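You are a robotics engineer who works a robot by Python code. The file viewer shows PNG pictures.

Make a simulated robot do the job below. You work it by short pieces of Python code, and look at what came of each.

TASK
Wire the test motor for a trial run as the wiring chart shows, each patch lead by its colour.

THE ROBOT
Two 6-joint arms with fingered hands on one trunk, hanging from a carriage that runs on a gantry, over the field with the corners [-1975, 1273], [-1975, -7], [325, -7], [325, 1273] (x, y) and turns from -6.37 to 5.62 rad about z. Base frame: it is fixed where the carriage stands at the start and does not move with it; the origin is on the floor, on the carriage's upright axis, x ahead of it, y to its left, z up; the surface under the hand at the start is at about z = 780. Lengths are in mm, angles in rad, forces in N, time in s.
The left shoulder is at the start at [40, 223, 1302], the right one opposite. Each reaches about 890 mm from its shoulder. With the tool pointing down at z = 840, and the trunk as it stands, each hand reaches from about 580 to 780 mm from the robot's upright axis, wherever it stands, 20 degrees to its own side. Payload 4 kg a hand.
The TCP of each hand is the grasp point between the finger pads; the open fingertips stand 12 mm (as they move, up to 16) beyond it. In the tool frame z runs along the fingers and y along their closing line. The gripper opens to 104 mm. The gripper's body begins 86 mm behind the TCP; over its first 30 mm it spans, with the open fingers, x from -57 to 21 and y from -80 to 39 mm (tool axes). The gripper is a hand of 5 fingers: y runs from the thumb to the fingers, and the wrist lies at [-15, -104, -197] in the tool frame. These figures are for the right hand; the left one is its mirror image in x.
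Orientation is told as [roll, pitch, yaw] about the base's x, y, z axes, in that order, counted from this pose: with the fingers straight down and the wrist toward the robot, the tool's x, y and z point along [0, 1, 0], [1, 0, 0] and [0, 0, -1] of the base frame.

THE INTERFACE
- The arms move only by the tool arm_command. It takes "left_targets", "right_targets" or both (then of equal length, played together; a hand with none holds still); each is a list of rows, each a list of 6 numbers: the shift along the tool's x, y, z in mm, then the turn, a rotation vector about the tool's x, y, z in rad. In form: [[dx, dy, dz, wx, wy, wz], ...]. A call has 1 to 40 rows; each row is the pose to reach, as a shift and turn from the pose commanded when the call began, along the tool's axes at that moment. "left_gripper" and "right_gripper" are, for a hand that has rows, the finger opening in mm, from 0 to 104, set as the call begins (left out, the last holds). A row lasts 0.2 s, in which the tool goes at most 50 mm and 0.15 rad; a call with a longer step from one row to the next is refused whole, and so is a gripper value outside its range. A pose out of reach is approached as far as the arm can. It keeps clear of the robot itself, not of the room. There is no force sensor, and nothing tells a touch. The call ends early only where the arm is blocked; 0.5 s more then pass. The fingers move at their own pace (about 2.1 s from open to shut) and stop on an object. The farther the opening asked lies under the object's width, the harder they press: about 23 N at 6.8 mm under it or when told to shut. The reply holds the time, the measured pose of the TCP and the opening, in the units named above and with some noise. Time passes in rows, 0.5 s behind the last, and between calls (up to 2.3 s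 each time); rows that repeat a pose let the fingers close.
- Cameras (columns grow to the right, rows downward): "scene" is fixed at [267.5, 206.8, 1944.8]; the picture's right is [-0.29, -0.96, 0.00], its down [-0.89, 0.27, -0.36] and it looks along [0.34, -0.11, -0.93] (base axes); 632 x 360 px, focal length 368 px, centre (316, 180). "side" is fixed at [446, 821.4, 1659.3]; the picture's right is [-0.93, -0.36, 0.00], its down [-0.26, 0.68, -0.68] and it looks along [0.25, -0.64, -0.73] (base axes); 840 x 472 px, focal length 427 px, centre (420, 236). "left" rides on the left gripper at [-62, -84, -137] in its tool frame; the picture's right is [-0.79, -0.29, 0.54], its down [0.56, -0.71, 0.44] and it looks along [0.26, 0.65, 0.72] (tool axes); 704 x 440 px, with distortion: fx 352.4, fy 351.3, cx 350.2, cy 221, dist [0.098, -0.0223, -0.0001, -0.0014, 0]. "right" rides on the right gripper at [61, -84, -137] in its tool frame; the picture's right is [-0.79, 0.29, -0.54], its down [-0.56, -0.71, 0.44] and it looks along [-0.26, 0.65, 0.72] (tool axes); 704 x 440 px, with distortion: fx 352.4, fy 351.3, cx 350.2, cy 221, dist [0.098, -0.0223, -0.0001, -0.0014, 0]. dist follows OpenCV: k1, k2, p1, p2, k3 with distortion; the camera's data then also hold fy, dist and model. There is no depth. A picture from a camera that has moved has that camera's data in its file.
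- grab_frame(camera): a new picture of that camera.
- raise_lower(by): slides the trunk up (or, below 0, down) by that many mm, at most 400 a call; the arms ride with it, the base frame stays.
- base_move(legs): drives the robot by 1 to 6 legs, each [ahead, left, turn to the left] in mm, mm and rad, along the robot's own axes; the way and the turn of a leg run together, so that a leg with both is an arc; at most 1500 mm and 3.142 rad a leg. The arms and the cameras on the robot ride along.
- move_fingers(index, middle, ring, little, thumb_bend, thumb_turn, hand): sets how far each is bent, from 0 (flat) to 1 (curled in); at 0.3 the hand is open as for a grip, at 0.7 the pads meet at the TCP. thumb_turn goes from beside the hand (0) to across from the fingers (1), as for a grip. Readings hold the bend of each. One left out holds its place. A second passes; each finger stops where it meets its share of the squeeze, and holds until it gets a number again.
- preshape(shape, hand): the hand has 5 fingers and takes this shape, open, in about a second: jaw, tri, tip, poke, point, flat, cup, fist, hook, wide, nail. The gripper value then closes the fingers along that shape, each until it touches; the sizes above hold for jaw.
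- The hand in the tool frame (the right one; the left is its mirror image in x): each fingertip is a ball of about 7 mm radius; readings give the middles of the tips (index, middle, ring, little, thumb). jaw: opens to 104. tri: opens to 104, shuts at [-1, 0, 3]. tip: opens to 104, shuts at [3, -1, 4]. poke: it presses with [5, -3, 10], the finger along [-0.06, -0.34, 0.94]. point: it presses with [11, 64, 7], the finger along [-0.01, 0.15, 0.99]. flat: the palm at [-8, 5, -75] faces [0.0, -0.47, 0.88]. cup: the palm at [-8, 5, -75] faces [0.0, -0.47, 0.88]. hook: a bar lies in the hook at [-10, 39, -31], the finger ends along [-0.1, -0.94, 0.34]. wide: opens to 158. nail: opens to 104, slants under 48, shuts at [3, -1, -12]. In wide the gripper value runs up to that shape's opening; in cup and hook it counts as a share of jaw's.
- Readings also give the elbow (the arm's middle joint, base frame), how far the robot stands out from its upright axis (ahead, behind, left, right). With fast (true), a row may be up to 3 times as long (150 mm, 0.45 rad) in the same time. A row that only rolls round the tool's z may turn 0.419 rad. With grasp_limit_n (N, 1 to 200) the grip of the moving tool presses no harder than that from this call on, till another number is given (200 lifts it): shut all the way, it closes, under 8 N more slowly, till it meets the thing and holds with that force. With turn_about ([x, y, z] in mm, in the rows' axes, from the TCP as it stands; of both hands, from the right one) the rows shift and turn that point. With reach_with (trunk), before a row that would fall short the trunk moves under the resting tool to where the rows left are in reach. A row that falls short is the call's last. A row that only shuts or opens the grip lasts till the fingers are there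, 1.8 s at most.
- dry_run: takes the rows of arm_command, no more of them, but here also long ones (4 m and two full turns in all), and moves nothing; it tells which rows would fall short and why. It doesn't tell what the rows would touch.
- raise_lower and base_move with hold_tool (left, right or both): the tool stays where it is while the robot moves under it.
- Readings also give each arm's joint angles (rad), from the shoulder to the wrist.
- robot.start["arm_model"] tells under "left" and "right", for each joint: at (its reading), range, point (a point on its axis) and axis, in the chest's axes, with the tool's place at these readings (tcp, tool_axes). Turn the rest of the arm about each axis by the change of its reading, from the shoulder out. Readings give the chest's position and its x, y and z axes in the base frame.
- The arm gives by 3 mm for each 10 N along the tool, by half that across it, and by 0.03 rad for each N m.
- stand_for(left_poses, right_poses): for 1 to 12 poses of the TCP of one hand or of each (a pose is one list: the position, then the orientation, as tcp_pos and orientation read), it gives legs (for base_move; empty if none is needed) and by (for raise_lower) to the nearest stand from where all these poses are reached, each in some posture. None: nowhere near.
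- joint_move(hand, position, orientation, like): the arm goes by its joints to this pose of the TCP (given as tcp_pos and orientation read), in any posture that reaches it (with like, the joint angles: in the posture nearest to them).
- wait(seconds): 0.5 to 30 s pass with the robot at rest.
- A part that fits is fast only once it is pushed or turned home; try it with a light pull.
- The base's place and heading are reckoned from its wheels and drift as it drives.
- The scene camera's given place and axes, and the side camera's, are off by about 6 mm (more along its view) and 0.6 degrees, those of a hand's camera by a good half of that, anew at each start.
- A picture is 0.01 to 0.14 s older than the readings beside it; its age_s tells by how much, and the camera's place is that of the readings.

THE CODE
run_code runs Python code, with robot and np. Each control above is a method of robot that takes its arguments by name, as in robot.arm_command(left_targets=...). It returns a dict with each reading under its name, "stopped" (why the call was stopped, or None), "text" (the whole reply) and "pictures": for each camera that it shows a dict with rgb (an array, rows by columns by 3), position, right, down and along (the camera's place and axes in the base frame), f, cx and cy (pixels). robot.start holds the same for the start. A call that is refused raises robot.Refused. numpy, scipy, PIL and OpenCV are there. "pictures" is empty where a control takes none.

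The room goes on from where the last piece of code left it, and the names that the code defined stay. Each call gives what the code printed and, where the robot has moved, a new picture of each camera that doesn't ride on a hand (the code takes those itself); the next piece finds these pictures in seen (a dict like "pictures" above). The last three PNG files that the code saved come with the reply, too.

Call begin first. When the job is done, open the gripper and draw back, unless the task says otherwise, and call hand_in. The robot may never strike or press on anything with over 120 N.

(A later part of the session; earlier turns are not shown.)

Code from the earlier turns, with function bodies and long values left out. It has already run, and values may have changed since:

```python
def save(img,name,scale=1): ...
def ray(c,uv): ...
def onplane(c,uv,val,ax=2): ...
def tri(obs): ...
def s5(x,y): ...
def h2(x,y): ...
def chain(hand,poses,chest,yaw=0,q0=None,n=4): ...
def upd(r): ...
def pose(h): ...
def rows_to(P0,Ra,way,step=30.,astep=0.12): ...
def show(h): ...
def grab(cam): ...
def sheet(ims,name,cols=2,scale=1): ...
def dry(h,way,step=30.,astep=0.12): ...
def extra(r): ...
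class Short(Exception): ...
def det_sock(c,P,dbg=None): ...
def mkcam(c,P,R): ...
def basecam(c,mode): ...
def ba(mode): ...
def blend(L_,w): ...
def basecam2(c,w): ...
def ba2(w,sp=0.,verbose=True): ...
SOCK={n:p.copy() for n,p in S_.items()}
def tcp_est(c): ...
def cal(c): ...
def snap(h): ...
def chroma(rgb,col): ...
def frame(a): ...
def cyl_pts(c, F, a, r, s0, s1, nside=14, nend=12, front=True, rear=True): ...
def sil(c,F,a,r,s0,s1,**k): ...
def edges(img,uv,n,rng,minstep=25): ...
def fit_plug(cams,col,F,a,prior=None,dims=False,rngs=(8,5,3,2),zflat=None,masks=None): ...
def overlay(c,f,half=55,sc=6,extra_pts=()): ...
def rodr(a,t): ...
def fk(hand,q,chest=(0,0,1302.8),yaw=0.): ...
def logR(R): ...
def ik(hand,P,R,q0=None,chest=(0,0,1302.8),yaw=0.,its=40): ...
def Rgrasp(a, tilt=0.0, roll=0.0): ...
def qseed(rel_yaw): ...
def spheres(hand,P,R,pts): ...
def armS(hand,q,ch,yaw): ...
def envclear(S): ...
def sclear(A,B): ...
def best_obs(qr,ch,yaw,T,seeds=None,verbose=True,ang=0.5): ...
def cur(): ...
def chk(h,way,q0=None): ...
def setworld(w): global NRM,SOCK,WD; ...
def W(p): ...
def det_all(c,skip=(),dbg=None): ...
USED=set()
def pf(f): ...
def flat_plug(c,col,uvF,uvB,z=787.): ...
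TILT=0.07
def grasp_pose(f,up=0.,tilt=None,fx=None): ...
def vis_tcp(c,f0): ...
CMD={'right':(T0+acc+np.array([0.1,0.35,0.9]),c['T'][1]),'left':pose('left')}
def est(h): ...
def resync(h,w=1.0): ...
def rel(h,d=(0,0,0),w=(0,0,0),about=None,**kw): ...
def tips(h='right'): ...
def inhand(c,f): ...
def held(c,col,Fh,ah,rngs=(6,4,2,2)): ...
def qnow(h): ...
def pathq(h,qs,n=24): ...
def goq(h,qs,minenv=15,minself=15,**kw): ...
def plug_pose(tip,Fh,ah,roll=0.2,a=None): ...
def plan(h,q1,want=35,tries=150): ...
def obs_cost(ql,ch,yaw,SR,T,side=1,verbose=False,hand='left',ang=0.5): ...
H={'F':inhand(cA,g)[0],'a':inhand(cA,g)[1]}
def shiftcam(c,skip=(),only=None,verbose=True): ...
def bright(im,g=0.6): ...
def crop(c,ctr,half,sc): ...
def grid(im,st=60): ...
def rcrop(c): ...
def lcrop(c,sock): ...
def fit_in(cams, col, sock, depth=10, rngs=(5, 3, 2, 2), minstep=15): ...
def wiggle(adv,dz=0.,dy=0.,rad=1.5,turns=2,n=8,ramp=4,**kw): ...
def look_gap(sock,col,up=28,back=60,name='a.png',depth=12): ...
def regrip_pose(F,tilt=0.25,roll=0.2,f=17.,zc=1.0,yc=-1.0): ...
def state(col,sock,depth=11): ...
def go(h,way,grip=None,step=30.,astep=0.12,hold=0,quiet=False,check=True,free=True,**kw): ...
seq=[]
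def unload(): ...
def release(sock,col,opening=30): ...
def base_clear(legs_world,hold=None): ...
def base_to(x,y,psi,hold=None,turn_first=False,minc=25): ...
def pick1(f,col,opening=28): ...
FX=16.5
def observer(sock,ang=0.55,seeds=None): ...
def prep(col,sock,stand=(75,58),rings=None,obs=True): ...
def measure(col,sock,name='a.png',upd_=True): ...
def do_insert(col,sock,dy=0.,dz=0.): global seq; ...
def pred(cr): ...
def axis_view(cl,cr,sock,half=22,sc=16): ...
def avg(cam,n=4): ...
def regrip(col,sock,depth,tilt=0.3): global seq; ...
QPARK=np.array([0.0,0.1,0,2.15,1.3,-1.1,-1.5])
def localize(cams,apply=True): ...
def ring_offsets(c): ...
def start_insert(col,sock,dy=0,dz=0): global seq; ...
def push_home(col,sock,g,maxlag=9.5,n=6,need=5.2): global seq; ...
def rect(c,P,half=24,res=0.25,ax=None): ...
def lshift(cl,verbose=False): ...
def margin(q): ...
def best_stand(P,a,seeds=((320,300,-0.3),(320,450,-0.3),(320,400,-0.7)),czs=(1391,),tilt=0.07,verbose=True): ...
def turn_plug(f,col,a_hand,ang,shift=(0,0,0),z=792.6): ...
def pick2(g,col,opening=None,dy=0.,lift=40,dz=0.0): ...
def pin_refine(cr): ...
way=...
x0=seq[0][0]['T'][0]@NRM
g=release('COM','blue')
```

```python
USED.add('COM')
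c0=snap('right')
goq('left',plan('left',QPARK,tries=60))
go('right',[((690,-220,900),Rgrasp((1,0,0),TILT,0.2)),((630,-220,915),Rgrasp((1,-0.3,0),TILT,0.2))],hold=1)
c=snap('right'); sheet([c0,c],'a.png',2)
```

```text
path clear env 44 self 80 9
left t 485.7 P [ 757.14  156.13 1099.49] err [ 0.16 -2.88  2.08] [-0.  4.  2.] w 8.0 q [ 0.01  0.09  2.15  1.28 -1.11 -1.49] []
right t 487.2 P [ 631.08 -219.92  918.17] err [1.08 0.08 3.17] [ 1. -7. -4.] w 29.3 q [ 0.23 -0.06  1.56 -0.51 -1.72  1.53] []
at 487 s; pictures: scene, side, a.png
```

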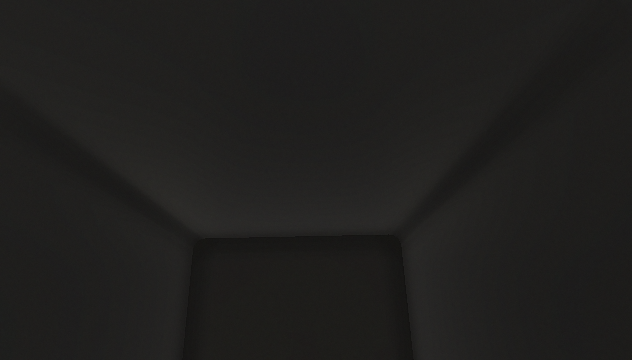

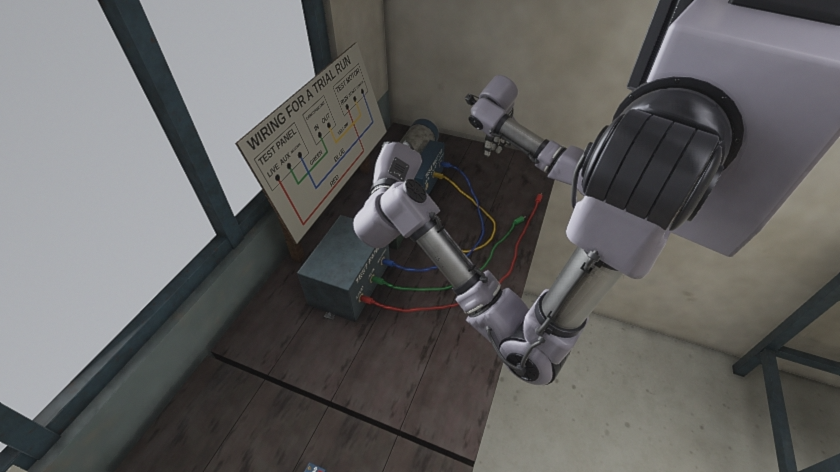

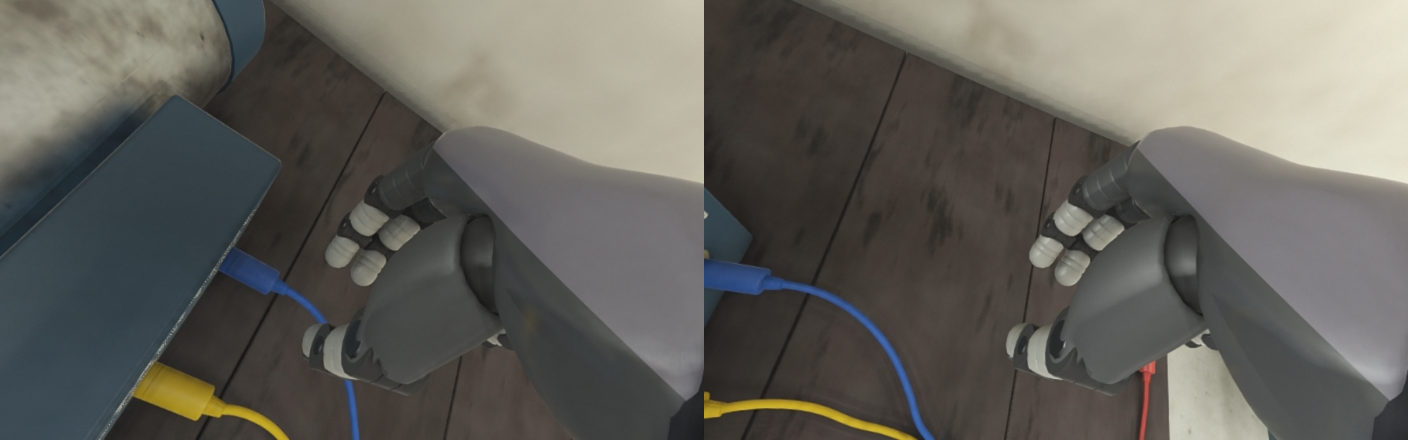

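```python
s=seen['side']; save(s['rgb'][170:300,440:580],'a.png',6)
for a in [(-0.6,-0.8,0),(-0.42,-0.9,0),(-0.25,-0.97,0)]:
    print(a); best_stand((512,-95,792),a,seeds=((320,480,-0.3),(320,520,-0.7)))
```

```text
(-0.6, -0.8, 0)
   -1.98 [ 318.  519. 1391.] -0.28 [ 0.82  0.41  0.03  0.19 -1.54  3.  ] 15.3
   -1.9 [ 320.  529. 1391.] -0.41 [ 0.68  0.3   0.43  0.15 -1.78  3.  ] 39.5
(-0.42, -0.9, 0)
   -0.04 [ 320.  482. 1391.] -0.44 [ 0.74  0.19  0.28 -0.02 -1.66  2.99] 0.0
   -0.68 [ 281.  473. 1391.] -0.41 [ 0.68  0.18  0.44  0.01 -1.76  3.  ] 15.4
(-0.25, -0.97, 0)
   0.07 [ 320.  548. 1391.] -0.23 [ 0.58  0.45  0.37  0.11 -1.62  2.79] 0.0
   0.07 [ 303.  548. 1391.] -0.16 [ 0.56  0.49  0.37  0.16 -1.62  2.8 ] 0.1
at 487 s; pictures: a.png
```

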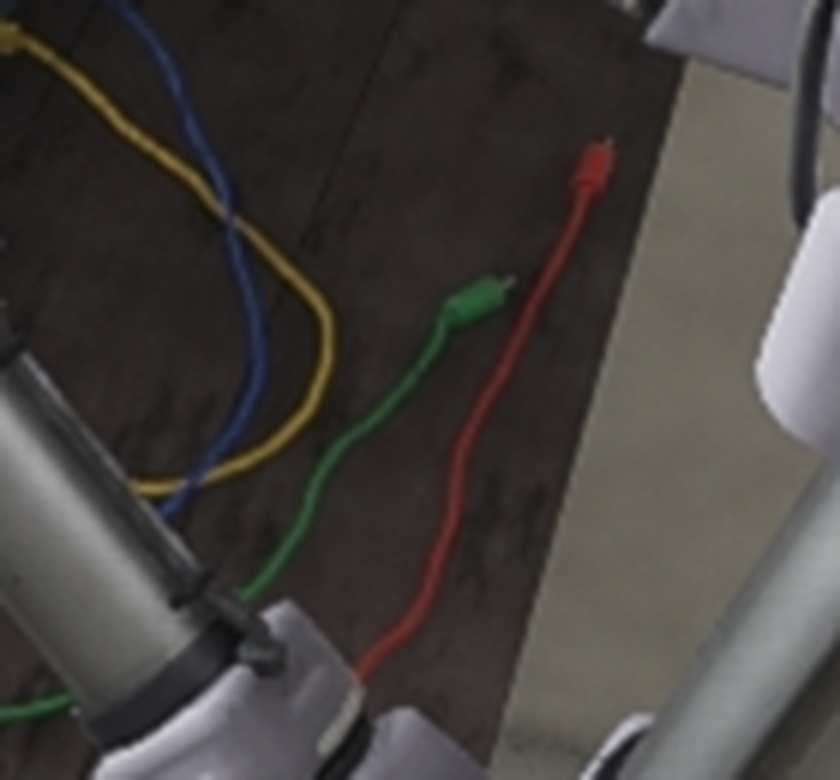

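```python
go('right',[((600,-150,905),Rgrasp((0.8,-0.6,0),TILT,0.2))],hold=1)
base_to(320,490,-0.38,hold='right')
way=[((560,-110,880),Rgrasp((0.4,-0.9,0),TILT,0.2)),((525,-65,845),Rgrasp((-0.1,-1,0),TILT,0.12))]
chk('right',way)
```

```text
Traceback (most recent call last):
  File "code103", line 1, in <module>
    go('right',[((600,-150,905),Rgrasp((0.8,-0.6,0),TILT,0.2))],hold=1)
    ~~^^^^^^^^^^^^^^^^^^^^^^^^^^^^^^^^^^^^^^^^^^^^^^^^^^^^^^^^^^^^^^^^^
  File "code43", line 8, in go
    if 'every row is in reach' not in d['text']: raise Short(d['text'].split('\n')[0])
                                                 ^^^^^^^^^^^^^^^^^^^^^^^^^^^^^^^^^^^^^
Short: right hand would fall short: row 3, 4 (row 3: the arm would meet the robot's body; short by 17.0 mm and 0.087 rad; the last pose is in reach with the trunk moved by 50.0 mm; with reach_with the robot looks for a place from which the rows are in reach)
at 487 s; pictures: scene, side
```

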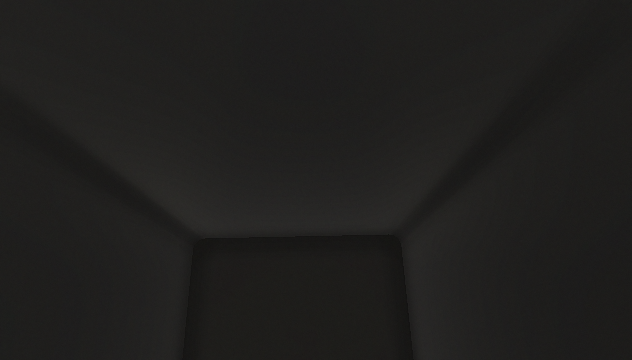

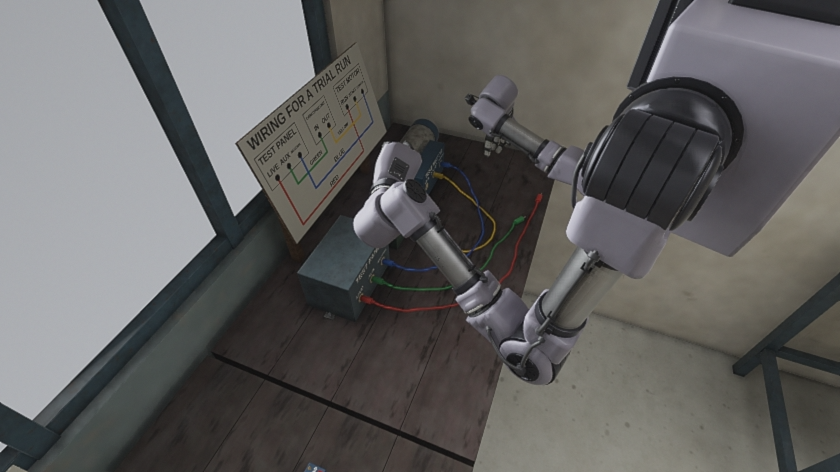

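```python
base_to(300,360,-0.33,hold='right')
go('right',[((590,-140,900),Rgrasp((0.8,-0.6,0),TILT,0.2))],hold=1)
base_to(320,490,-0.38,hold='right')
way=[((560,-110,880),Rgrasp((0.4,-0.9,0),TILT,0.2)),((525,-65,845),Rgrasp((-0.1,-1,0),TILT,0.12))]
chk('right',way)
```

```text
base clearance {'left': np.float64(102.3869379281715), 'right': np.float64(159.3412030104995)}
base (array([ 298.9,  361.1, 1391. ]), np.float64(-0.3280433594193533)) []
right t 493.0 P [ 587.09 -137.33  898.95] err [-2.91  2.67 -1.05] [-3.  0. -0.] w 29.3 q [ 0.15  0.08  1.61 -0.38 -1.82  1.82] []
base clearance {'left': np.float64(80.1988701660722), 'right': np.float64(143.53033490879682)}
base (array([ 319.9,  488.1, 1391.4]), np.float64(-0.37889086963248597)) []
  q [ 0.29  0.27  1.32 -0.13 -1.86  2.24] e 0.0 elb [ 356.  134. 1083.] wr [ 606.  -58. 1093.] env 84.0 (np.int64(0), np.int64(7))
  q [ 0.28  0.22  1.25 -0.03 -2.    2.77] e 0.0 elb [ 359.  150. 1077.] wr [ 608.  -44. 1052.] env 50.0 (np.int64(0), np.int64(7))
at 497 s; pictures: scene, side
```

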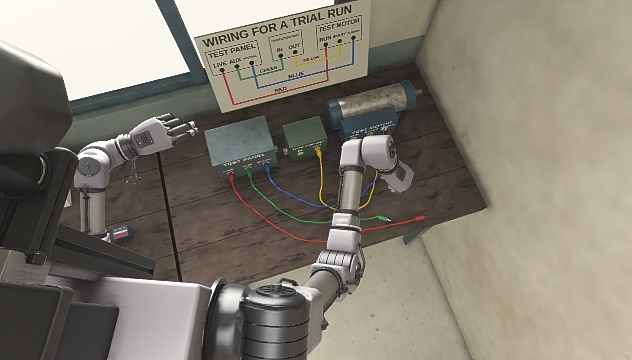

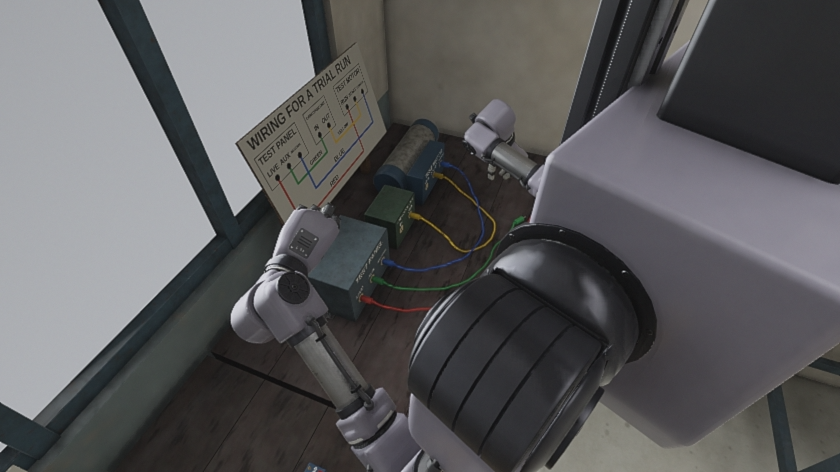

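```python
way=[((560,-110,880),Rgrasp((0.4,-0.9,0),TILT,0.2)),((522,-80,838),Rgrasp((-0.15,-1,0),TILT,0.2))]
chk('right',way); go('right',way,hold=1)
c=snap('right'); save(c['rgb'],'a.png',2)
```

```text
q [ 0.29  0.27  1.32 -0.13 -1.86  2.24] e 0.0 elb [ 356.  134. 1083.] wr [ 606.  -58. 1093.] env 84.0 (np.int64(0), np.int64(7))
  q [ 0.25  0.28  1.27  0.07 -1.94  2.83] e 0.0 elb [ 344.  138. 1078.] wr [ 589.  -61. 1051.] env 42.0 (np.int64(0), np.int64(7))
right t 499.5 P [521.48 -79.39 839.48] err [-0.52  0.61  1.48] [-6.  1. -1.] w 29.3 q [ 0.25  0.28  1.28  0.06 -1.95  2.83] []
at 500 s; pictures: scene, side, a.png
```

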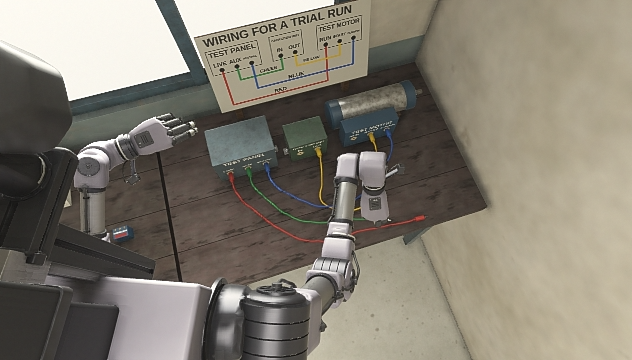

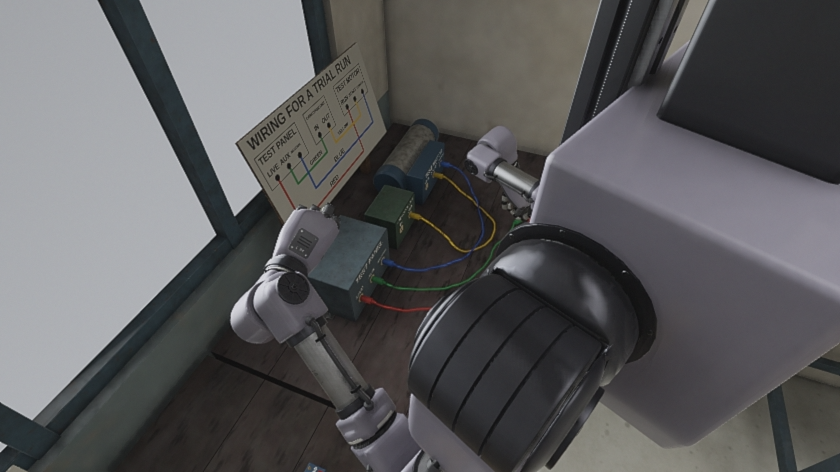

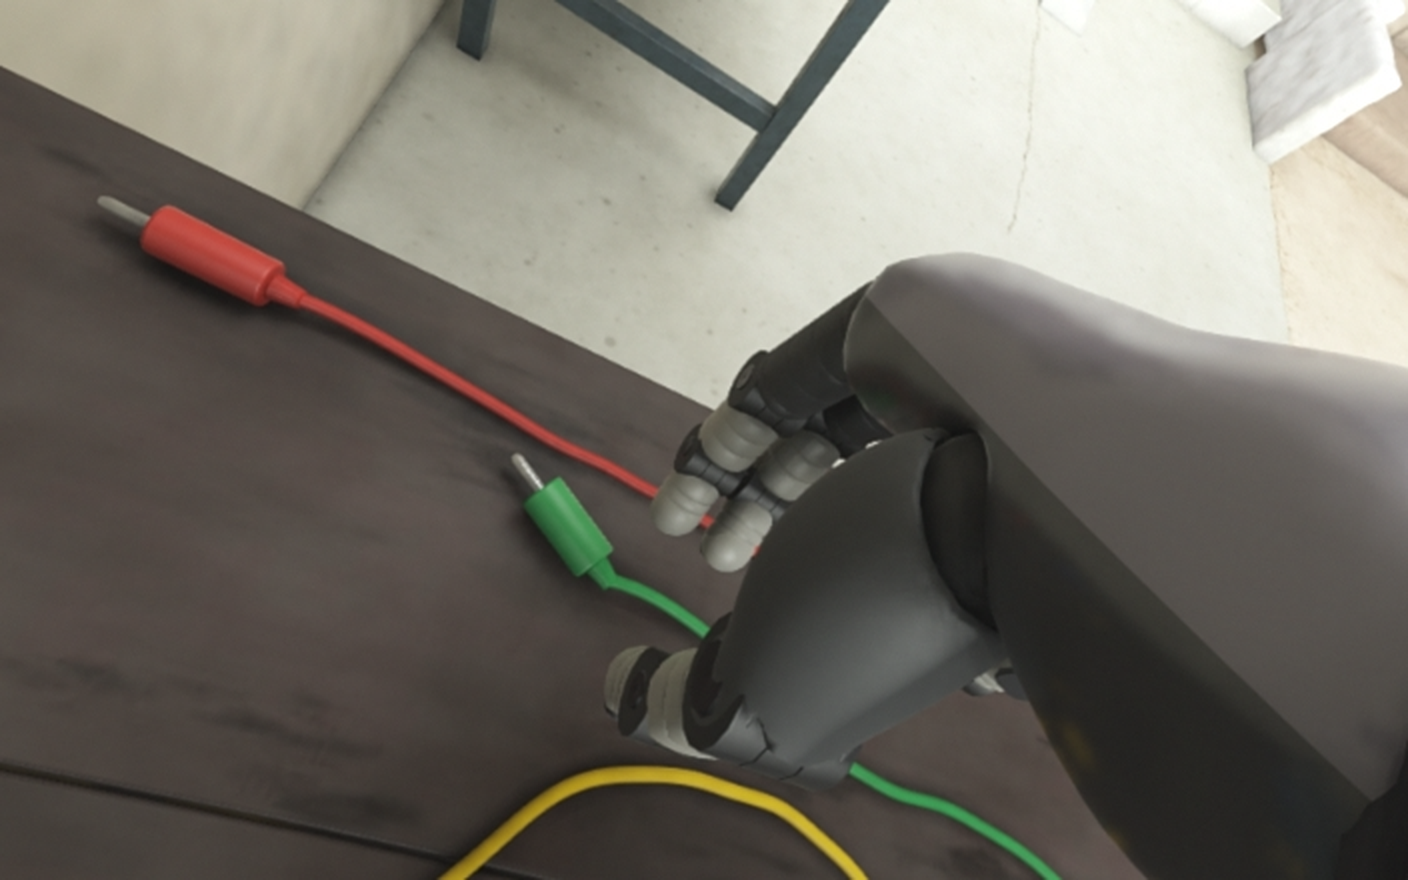

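```python
fg=flat_plug(c,'green',(541/2,490/2),(594/2,561/2)); pf(fg)
fr=flat_plug(c,'red',(152/2,226/2),(272/2,284/2)); pf(fr)
for uv in [(500,410),(560,445),(610,470),(655,492),(705,522)]: print('redcord',onplane(c,(uv[0]/2,uv[1]/2),782))
for uv in [(615,580),(660,600),(700,628),(860,772),(940,808)]: print('greencord',onplane(c,(uv[0]/2,uv[1]/2),782))
for uv in [(550,800),(640,772),(760,800)]: print('yellowcord',onplane(c,(uv[0]/2,uv[1]/2),782))
ctr=fg['F']-fg['a']*15
for ang in (-105,-110,-113,-116):
    a=(np.cos(np.radians(ang)),np.sin(np.radians(ang)),0); print(ang); chk('right',[(np.r_[ctr[:2],806],Rgrasp(a,TILT)),(np.r_[ctr[:2],792.6],Rgrasp(a,TILT))])
print(np.degrees(np.arctan2(fg['a'][1],fg['a'][0])))
```

```text
F [ 493.54 -113.32  787.01] a [-0.543, -0.84, -0.001] n [47] med 0.13 rb 7.0
F [ 464.65 -230.74  786.97] a [-0.064, -0.998, 0.0] n [48] med 0.17 rb 7.0
redcord [ 472.06 -133.71  782.  ]
redcord [ 475.05 -112.19  782.  ]
redcord [476.25 -93.86 782.  ]
redcord [477.18 -76.68 782.  ]
redcord [480.14 -56.24 782.  ]
greencord [510.21 -80.5  782.  ]
greencord [511.07 -64.17 782.  ]
greencord [514.92 -48.25 782.  ]
greencord [540.05  19.91 782.  ]
greencord [542.13  53.47 782.  ]
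yellowcord [572.21 -78.61 782.  ]
yellowcord [559.62 -55.42 782.  ]
yellowcord [557.11 -14.95 782.  ]
-105
  q [ 0.47  0.27  0.77 -0.   -1.86  2.85] e 0.0 elb [ 405.  116. 1109.] wr [ 610. -100. 1002.] env 12.0 (np.int64(0), np.int64(7))
  q [ 0.5   0.26  0.67 -0.01 -1.79  2.85] e 0.1 elb [ 415.  115. 1114.] wr [ 610. -100.  988.] env -1.0 (np.int64(0), np.int64(7))
-110
  q [ 0.5   0.28  0.72  0.05 -1.86  2.92] e 0.1 elb [ 411.  110. 1115.] wr [ 610. -109. 1002.] env 12.0 (np.int64(0), np.int64(7))
  q [ 0.54  0.27  0.61  0.03 -1.79  2.92] e 0.0 elb [ 422.  108. 1122.] wr [ 610. -109.  988.] env -1.0 (np.int64(0), np.int64(7))
-113
  q [ 0.52  0.29  0.69  0.07 -1.86  2.96] e 0.0 elb [ 414.  106. 1119.] wr [ 609. -115. 1002.] env 12.0 (np.int64(0), np.int64(7))
  q [ 0.56  0.28  0.57  0.06 -1.78  2.95] e 0.0 elb [ 427.  104. 1127.] wr [ 609. -115.  988.] env -1.0 (np.int64(0), np.int64(7))
-116
  q [ 0.53  0.29  0.66  0.1  -1.86  3.  ] e 0.0 elb [ 418.  102. 1123.] wr [ 608. -121. 1002.] env 12.0 (np.int64(0), np.int64(7))
  q [ 0.58  0.28  0.53  0.08 -1.77  2.99] e 0.0 elb [ 432.  100. 1133.] wr [ 608. -121.  988.] env -1.0 (np.int64(0), np.int64(7))
-122.87367004221186
at 500 s; pictures: none, as the robot has not moved
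```

```python
ah=(np.cos(np.radians(-112)),np.sin(np.radians(-112)),0)
P=np.r_[ctr[:2],812]
go('right',[(P,Rgrasp(ah,TILT,0.03))],grip=23,hold=2,step=12)
c=snap('right'); fg=fit_plug([c],'green',fg['F'],fg['a'],zflat=787,rngs=(5,3,2)); pf(fg); print(inhand(c,fg)); tips()
save(c['rgb'][180:440,180:500],'a.png',3)
```

```text
right t 500.8 P [501.47 -99.28 813.56] err [-0.21  1.45  1.56] [ 5. -1. -3.] w 22.7 q [ 0.45  0.3   0.83  0.1  -1.91  2.96] []
F [ 494.3  -112.28  786.99] a [-0.544, -0.839, -0.0] n [28] med 0.13 rb 7.0
(array([12.41,  2.58, 27.25]), array([0.98, 0.19, 0.06]))
w 22.7 tips [[6.9, 19.4, 3.4], [-10.1, 18.4, 4.4], [0.1, -19.0, 3.4]]
at 501 s; pictures: scene, side, a.png
```

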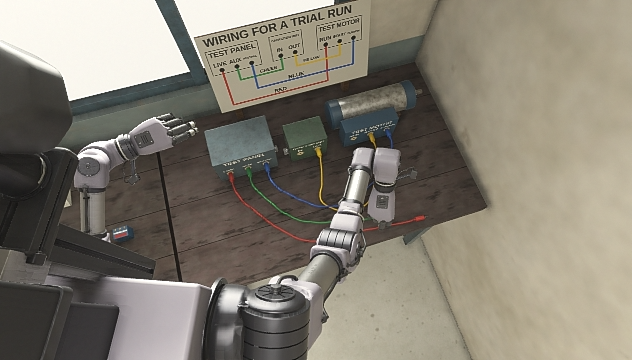

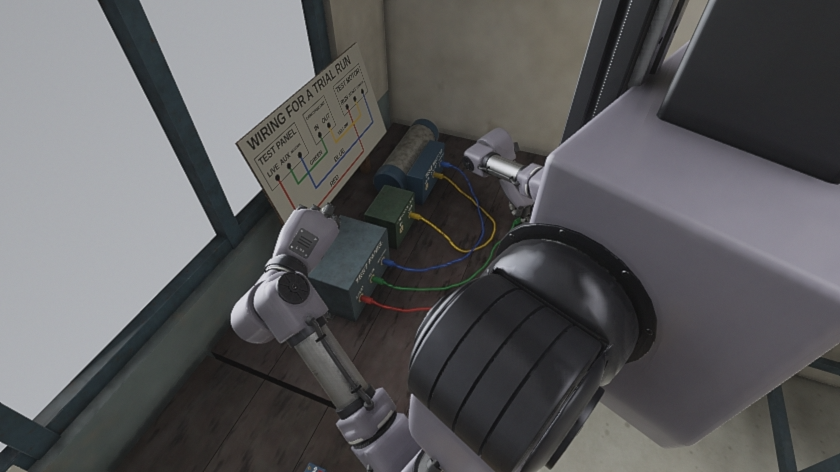

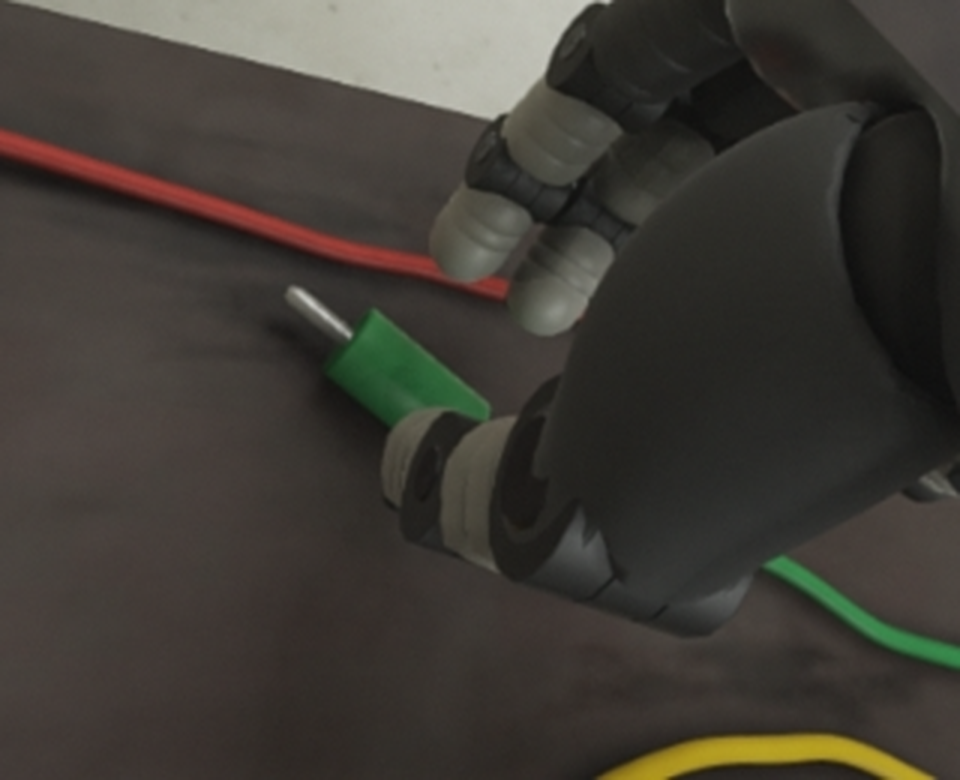

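```python
fg2=turn_plug(fg,'green',ah,0.5,shift=(18,0,0))
```

```text
q [ 0.51  0.28  0.69  0.06 -1.85  2.95] e 0.0 elb [ 415.  108. 1118.] wr [ 610. -112. 1000.] env 11.0 (np.int64(0), np.int64(7))
  q [ 0.55  0.27  0.59  0.05 -1.78  2.94] e 0.0 elb [ 426.  106. 1125.] wr [ 610. -112.  988.] env -1.0 (np.int64(0), np.int64(7))
right t 501.7 P [503.25 -98.91 805.18] err [0.79 0.79 0.58] [ 1. -4. -4.] w 22.7 q [ 0.51  0.28  0.71  0.07 -1.86  2.95] []
right t 503.2 P [503.34 -99.94 792.87] err [ 0.88 -0.24  0.27] [ 0. -3. -4.] w 22.9 q [ 0.55  0.27  0.59  0.05 -1.78  2.95] []
right t 505.1 P [ 503.55 -100.16  792.73] err [ 1.1  -0.46  0.13] [-1. -4. -4.] w 9.9 q [ 0.55  0.27  0.59  0.05 -1.78  2.95] []
w 9.9 tips [[6.1, 11.1, 4.1], [-10.2, 9.2, 3.1], [-0.6, -13.4, 2.7]]
right t 505.8 P [ 503.19 -100.03  797.26] err [ 0.74 -0.33 -0.34] [-0. -4. -4.] w 9.8 q [ 0.53  0.28  0.64  0.06 -1.81  2.95] []
right t 507.7 P [521.13 -99.02 797.97] err [0.68 0.68 0.37] [-1.  3. -2.] w 9.8 q [ 0.41  0.2   0.82 -0.23 -1.75  2.56] []
right t 508.6 P [520.73 -99.8  792.7 ] err [ 0.14 -0.24 -0.4 ] [-1.  3. -2.] w 10.0 q [ 0.42  0.2   0.79 -0.23 -1.72  2.56] []
right t 510.4 P [520.78 -99.75 792.65] err [ 0.19 -0.19 -0.45] [-1.  2. -2.] w 28.9 q [ 0.42  0.2   0.79 -0.23 -1.72  2.56] []
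right t 511.6 P [ 520.28 -102.06  812.38] err [-0.31 -2.5  -0.72] [-1.  2. -2.] w 28.9 q [ 0.39  0.21  0.9  -0.22 -1.8   2.54] []
F [ 525.55 -115.1   786.99] a [0.116, -0.993, 0.0] n [31] med 0.12 rb 7.0
at 512 s; pictures: scene, side, a.png
```

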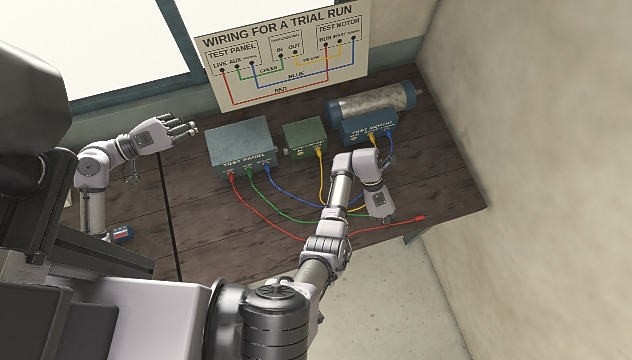

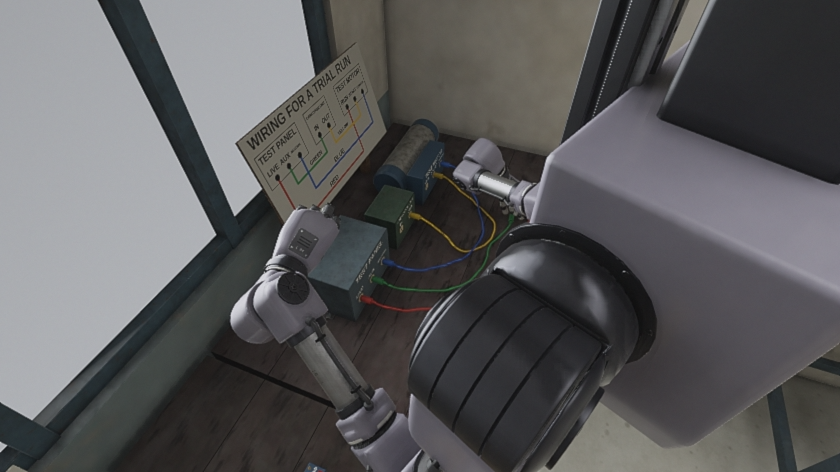

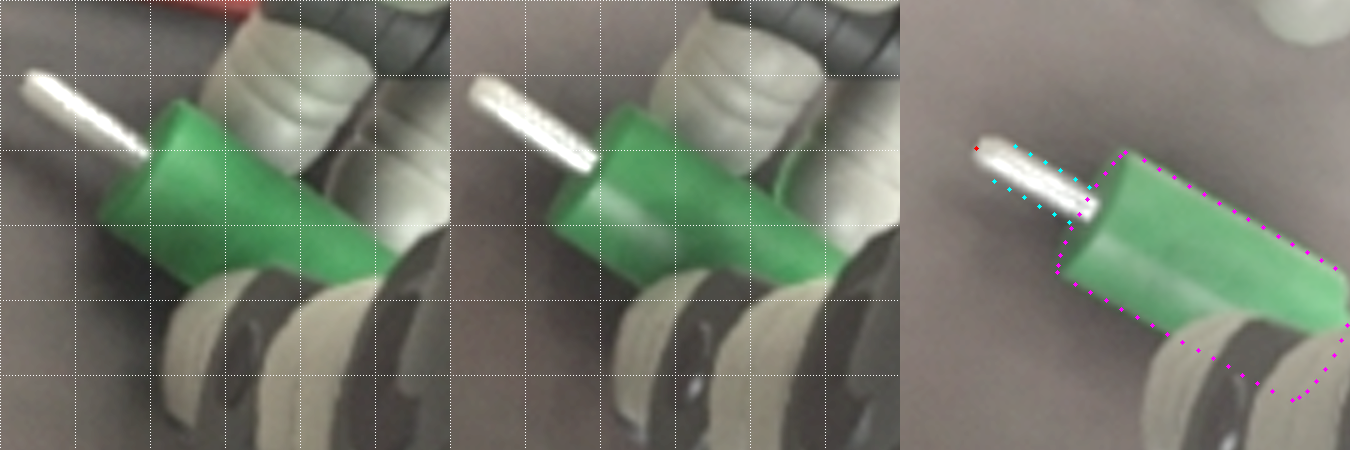

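```python
go('right',grasp_pose(fg2,9),hold=1,step=8); c=snap('right'); g=fit_plug([c],'green',fg2['F'],fg2['a'],zflat=787,rngs=(4,2)); pf(g); print(inhand(c,g),FX)
save(c['rgb'][180:440,180:500],'a.png',3)
```

```text
right t 512.3 P [522.67 -99.64 801.07] err [-0.96 -0.92  0.56] [-1.  3. -3.] w 28.9 q [ 0.41  0.2   0.83 -0.23 -1.76  2.56] []
F [ 525.58 -115.51  786.99] a [0.115, -0.993, 0.0] n [31] med 0.1 rb 7.0
(array([14.76, -0.59, 15.32]), array([ 1.  , -0.  ,  0.07])) 16.5
at 512 s; pictures: scene, side, a.png
```

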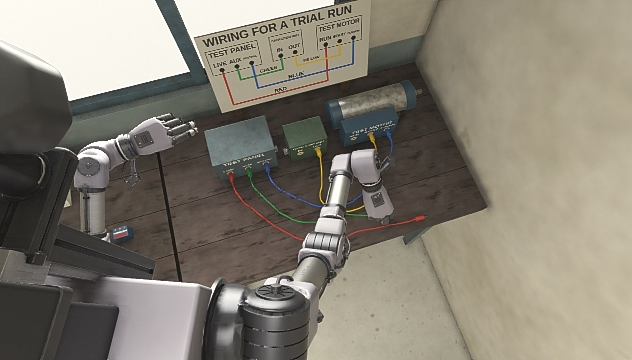

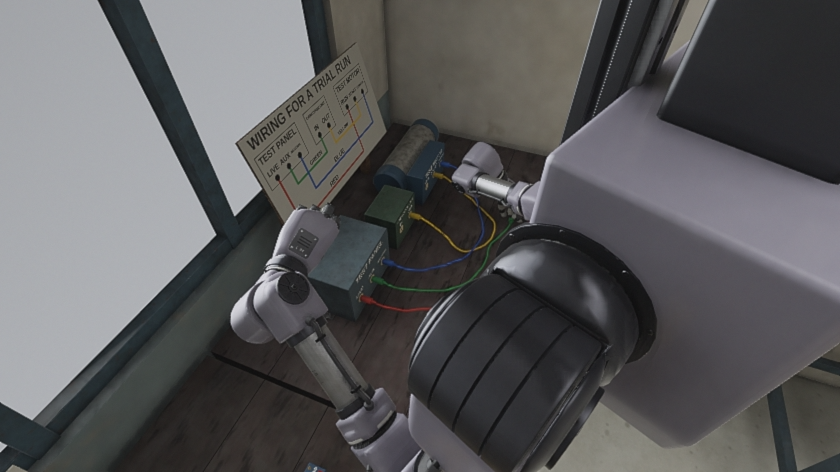

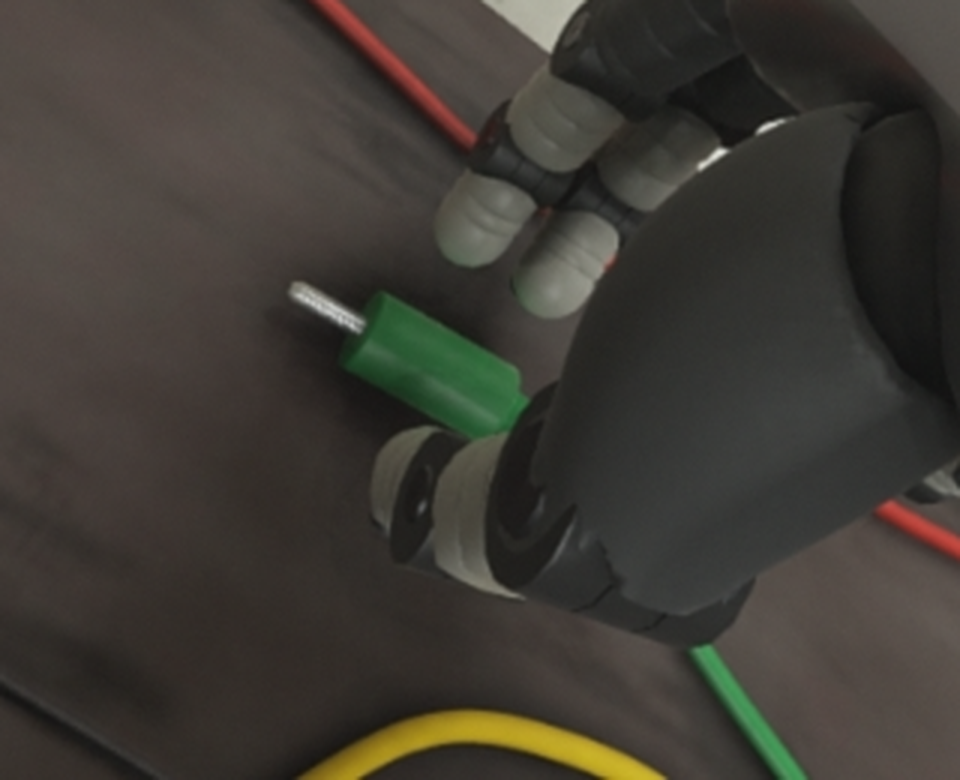

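```python
c5=pick2(g,'green',lift=38); H['F']=H['F']+np.array([0,0,0.8])
```

```text
right t 513.4 P [523.38 -97.85 792.49] err [-0.3   1.27  0.98] [-0.  4. -1.] w 28.9 q [ 0.43  0.2   0.78 -0.23 -1.72  2.57] []
w 28.9 tips [[6.1, 22.0, 4.5], [-10.4, 22.4, 3.8], [0.5, -23.0, 3.3]]
right t 515.5 P [523.73 -98.27 793.21] err [0.05 0.85 1.7 ] [-0.  3. -2.] w 6.6 q [ 0.43  0.2   0.78 -0.23 -1.73  2.57] []
w 6.6 tips [[6.6, 9.9, 4.9], [-9.2, 11.1, 3.8], [-1.3, -13.2, 3.1]]
F [ 528.59 -115.87  787.  ] a [0.136, -0.991, -0.0] n [7] med 0.08 rb 7.0
{'F': array([16.83, -2.65,  7.43]), 'a': array([ 1.  , -0.02,  0.07])}
right t 517.0 P [524.42 -97.85 810.95] err [ 0.74  1.27 -0.56] [-0.  5. -2.] w 6.5 q [ 0.4   0.2   0.88 -0.23 -1.8   2.55] []
right t 518.0 P [524.4  -97.19 828.54] err [ 0.72  1.93 -0.96] [-1.  2. -2.] w 6.5 q [ 0.38  0.21  0.98 -0.22 -1.87  2.53] []
w 6.5 tips [[6.6, 9.9, 4.9], [-9.2, 11.1, 3.8], [1.2, -12.7, 2.9]]
at 518 s; pictures: scene, side, a.png
```

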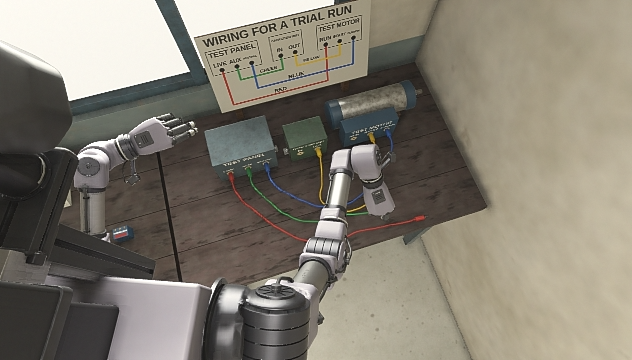

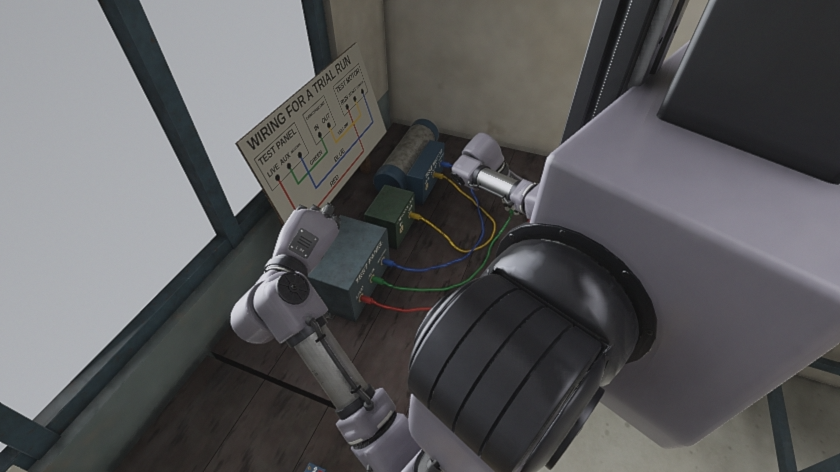

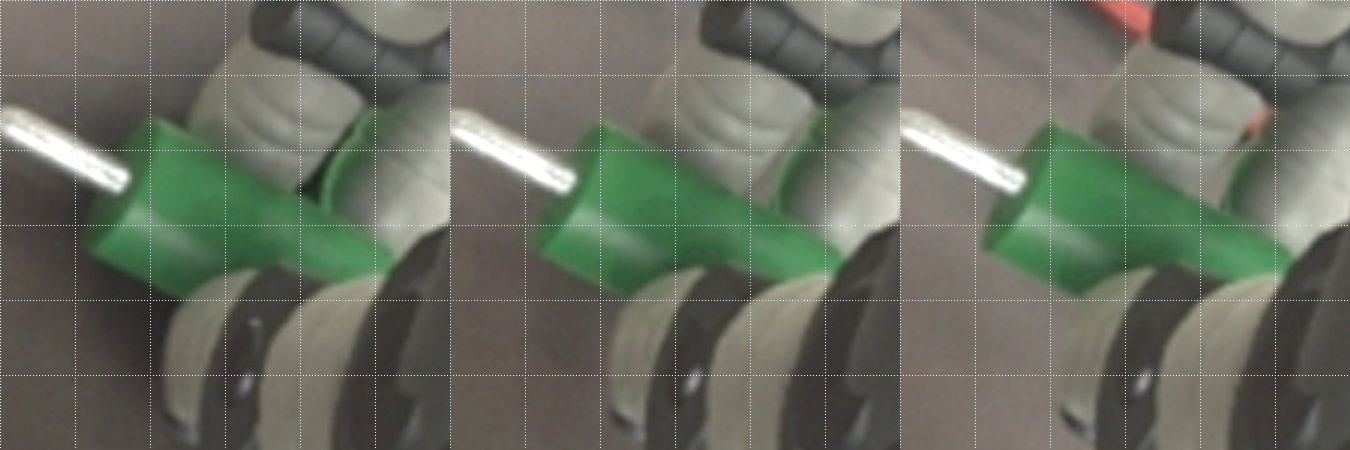

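```python
way=[((590,-30,838),Rgrasp((0.8,-0.6,0),TILT,0.2))]
chk('right',way); go('right',way,step=15,astep=0.1,hold=1); c1=snap('right')
base_to(258,535,-0.28,hold='right')
way=[plug_pose(SOCK['IN']-NRM*72,H['F'],H['a'])]
chk('right',way); go('right',way,step=15,astep=0.1,hold=1); c2=snap('right'); tips()
sheet([c1,c2],'a.png'); sheet([rcrop(c1),rcrop(c2)],'b.png')
```

```text
q [ 0.16  0.08  1.4  -0.37 -1.61  1.84] e 0.0 elb [ 342.  210. 1057.] wr [ 605.   38. 1051.] env 42.0 (np.int64(0), np.int64(7))
right t 520.2 P [590.79 -30.3  838.1 ] err [ 0.79 -0.3   0.1 ] [ 2. -3.  1.] w 6.5 q [ 0.16  0.08  1.4  -0.37 -1.61  1.84] []
base clearance {'left': np.float64(71.25141225736056), 'right': np.float64(81.75043443085735)}
base (array([ 257.7,  534.9, 1390.9]), np.float64(-0.2811980423504271)) []
  q [ 0.32 -0.05  1.17 -0.48 -1.35  1.42] e 0.0 elb [ 372.  288. 1075.] wr [ 655.  155. 1048.] env 40.0 (np.int64(0), np.int64(7))
right t 526.5 P [681.27  90.65 835.24] err [-0.2  -0.39 -0.52] [-0.  2. -1.] w 5.6 q [ 0.33 -0.05  1.17 -0.48 -1.35  1.42] []
w 5.6 tips [[5.4, 9.0, 3.8], [-9.4, 10.0, 2.8], [-0.3, -14.1, 3.4]]
at 526 s; pictures: scene, side, a.png, b.png
```

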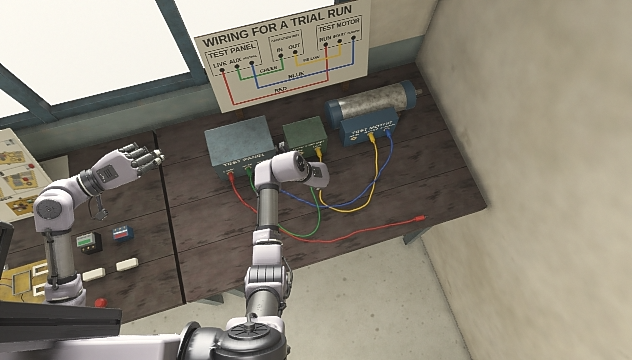

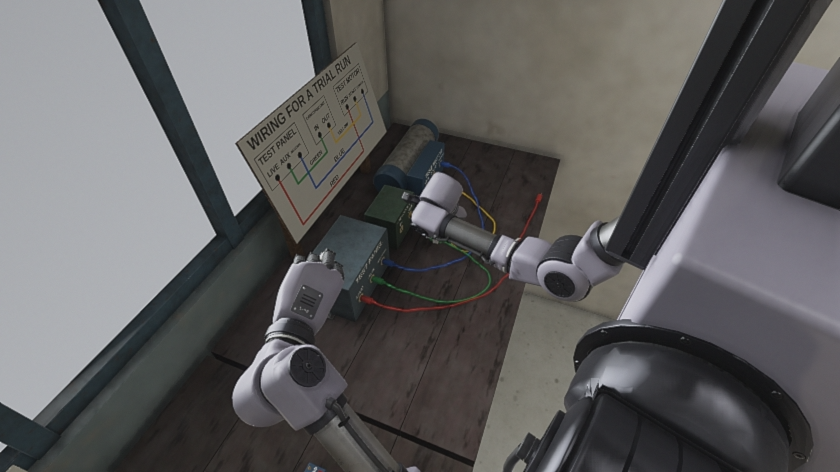

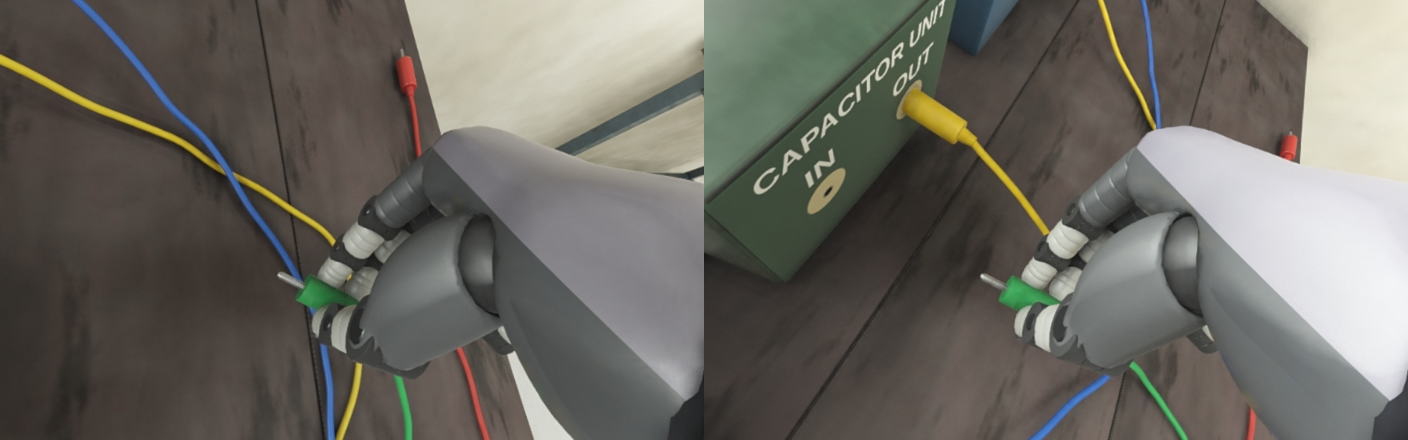

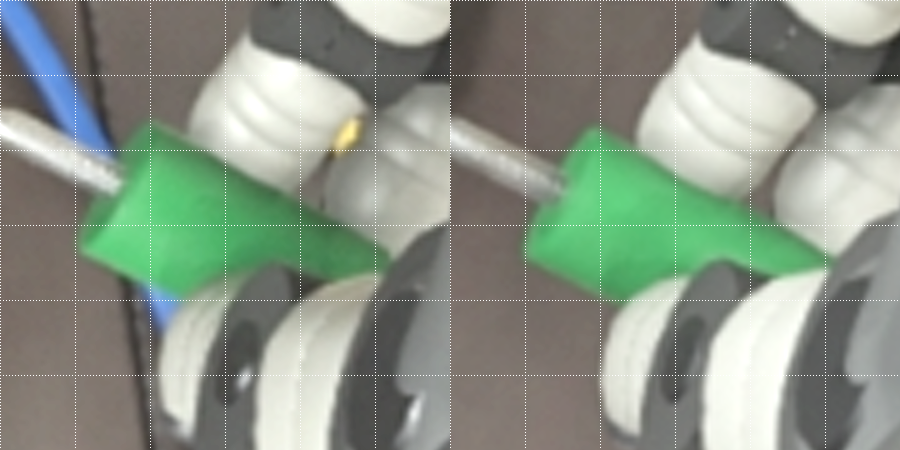

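```python
g=prep('green','IN',stand=(72,64,57)); tips()
```

```text
right t 527.0 P [681.44  89.   836.61] err [-0.02 -2.04  0.85] [ 0.  1. -2.] w 5.5 q [ 0.33 -0.05  1.17 -0.47 -1.35  1.42] []
right t 527.9 P [690.    90.9  836.44] err [ 0.53 -0.14  0.68] [ 0.  2. -2.] w 7.2 q [ 0.35 -0.05  1.14 -0.48 -1.35  1.43] []
right t 528.4 P [697.37  90.17 836.29] err [ 0.91 -0.87  0.53] [-0.  2. -2.] w 7.0 q [ 0.37 -0.06  1.1  -0.49 -1.33  1.44] []
world [ 0.46 -0.3   0.  ] -0.0 rms 0.67 [['IN'], ['IN'], ['IN']]
  d 397.0 u [ 0.46 -0.87 -0.15] px 600.0 341.0 env 42.0 self 74.0 ql [ 0.01 -0.19  1.3   2.06 -0.93 -2.35] P [719. 338. 936.] C [590. 440. 890.] o [ 0.4  -1.25 -1.39]
path clear env 41 self 74 8
left t 530.6 P [720.03 334.85 934.6 ] err [ 0.7  -2.66 -1.63] [ 2. -2.  5.] w 8.0 q [ 0.02 -0.19  1.28  2.06 -0.93 -2.37] []
right t 531.5 P [722.76  89.4  834.48] err [-0.87 -0.2  -1.27] [ 0.  3. -1.] w 7.0 q [ 0.47 -0.06  0.95 -0.5  -1.29  1.48] []
  cam fix ['IN'] [ 0.11  0.06  0.02 -0.01 -0.06  0.3 ] [-0.  0.]
[]
tip-sock [-31.54  -0.31  -2.3 ] a [1.0, -0.0, -0.022] n [32, 22] med 0.26 inhand [16.17 -2.6   9.33] [0.996, -0.02, 0.089] T-cmd [-0.76 -0.45 -0.58]
w 7.0 tips [[5.4, 9.0, 3.8], [-9.4, 10.0, 2.8], [0.4, -13.5, 2.6]]
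at 532 s; pictures: scene, side, a.png, b.png
```

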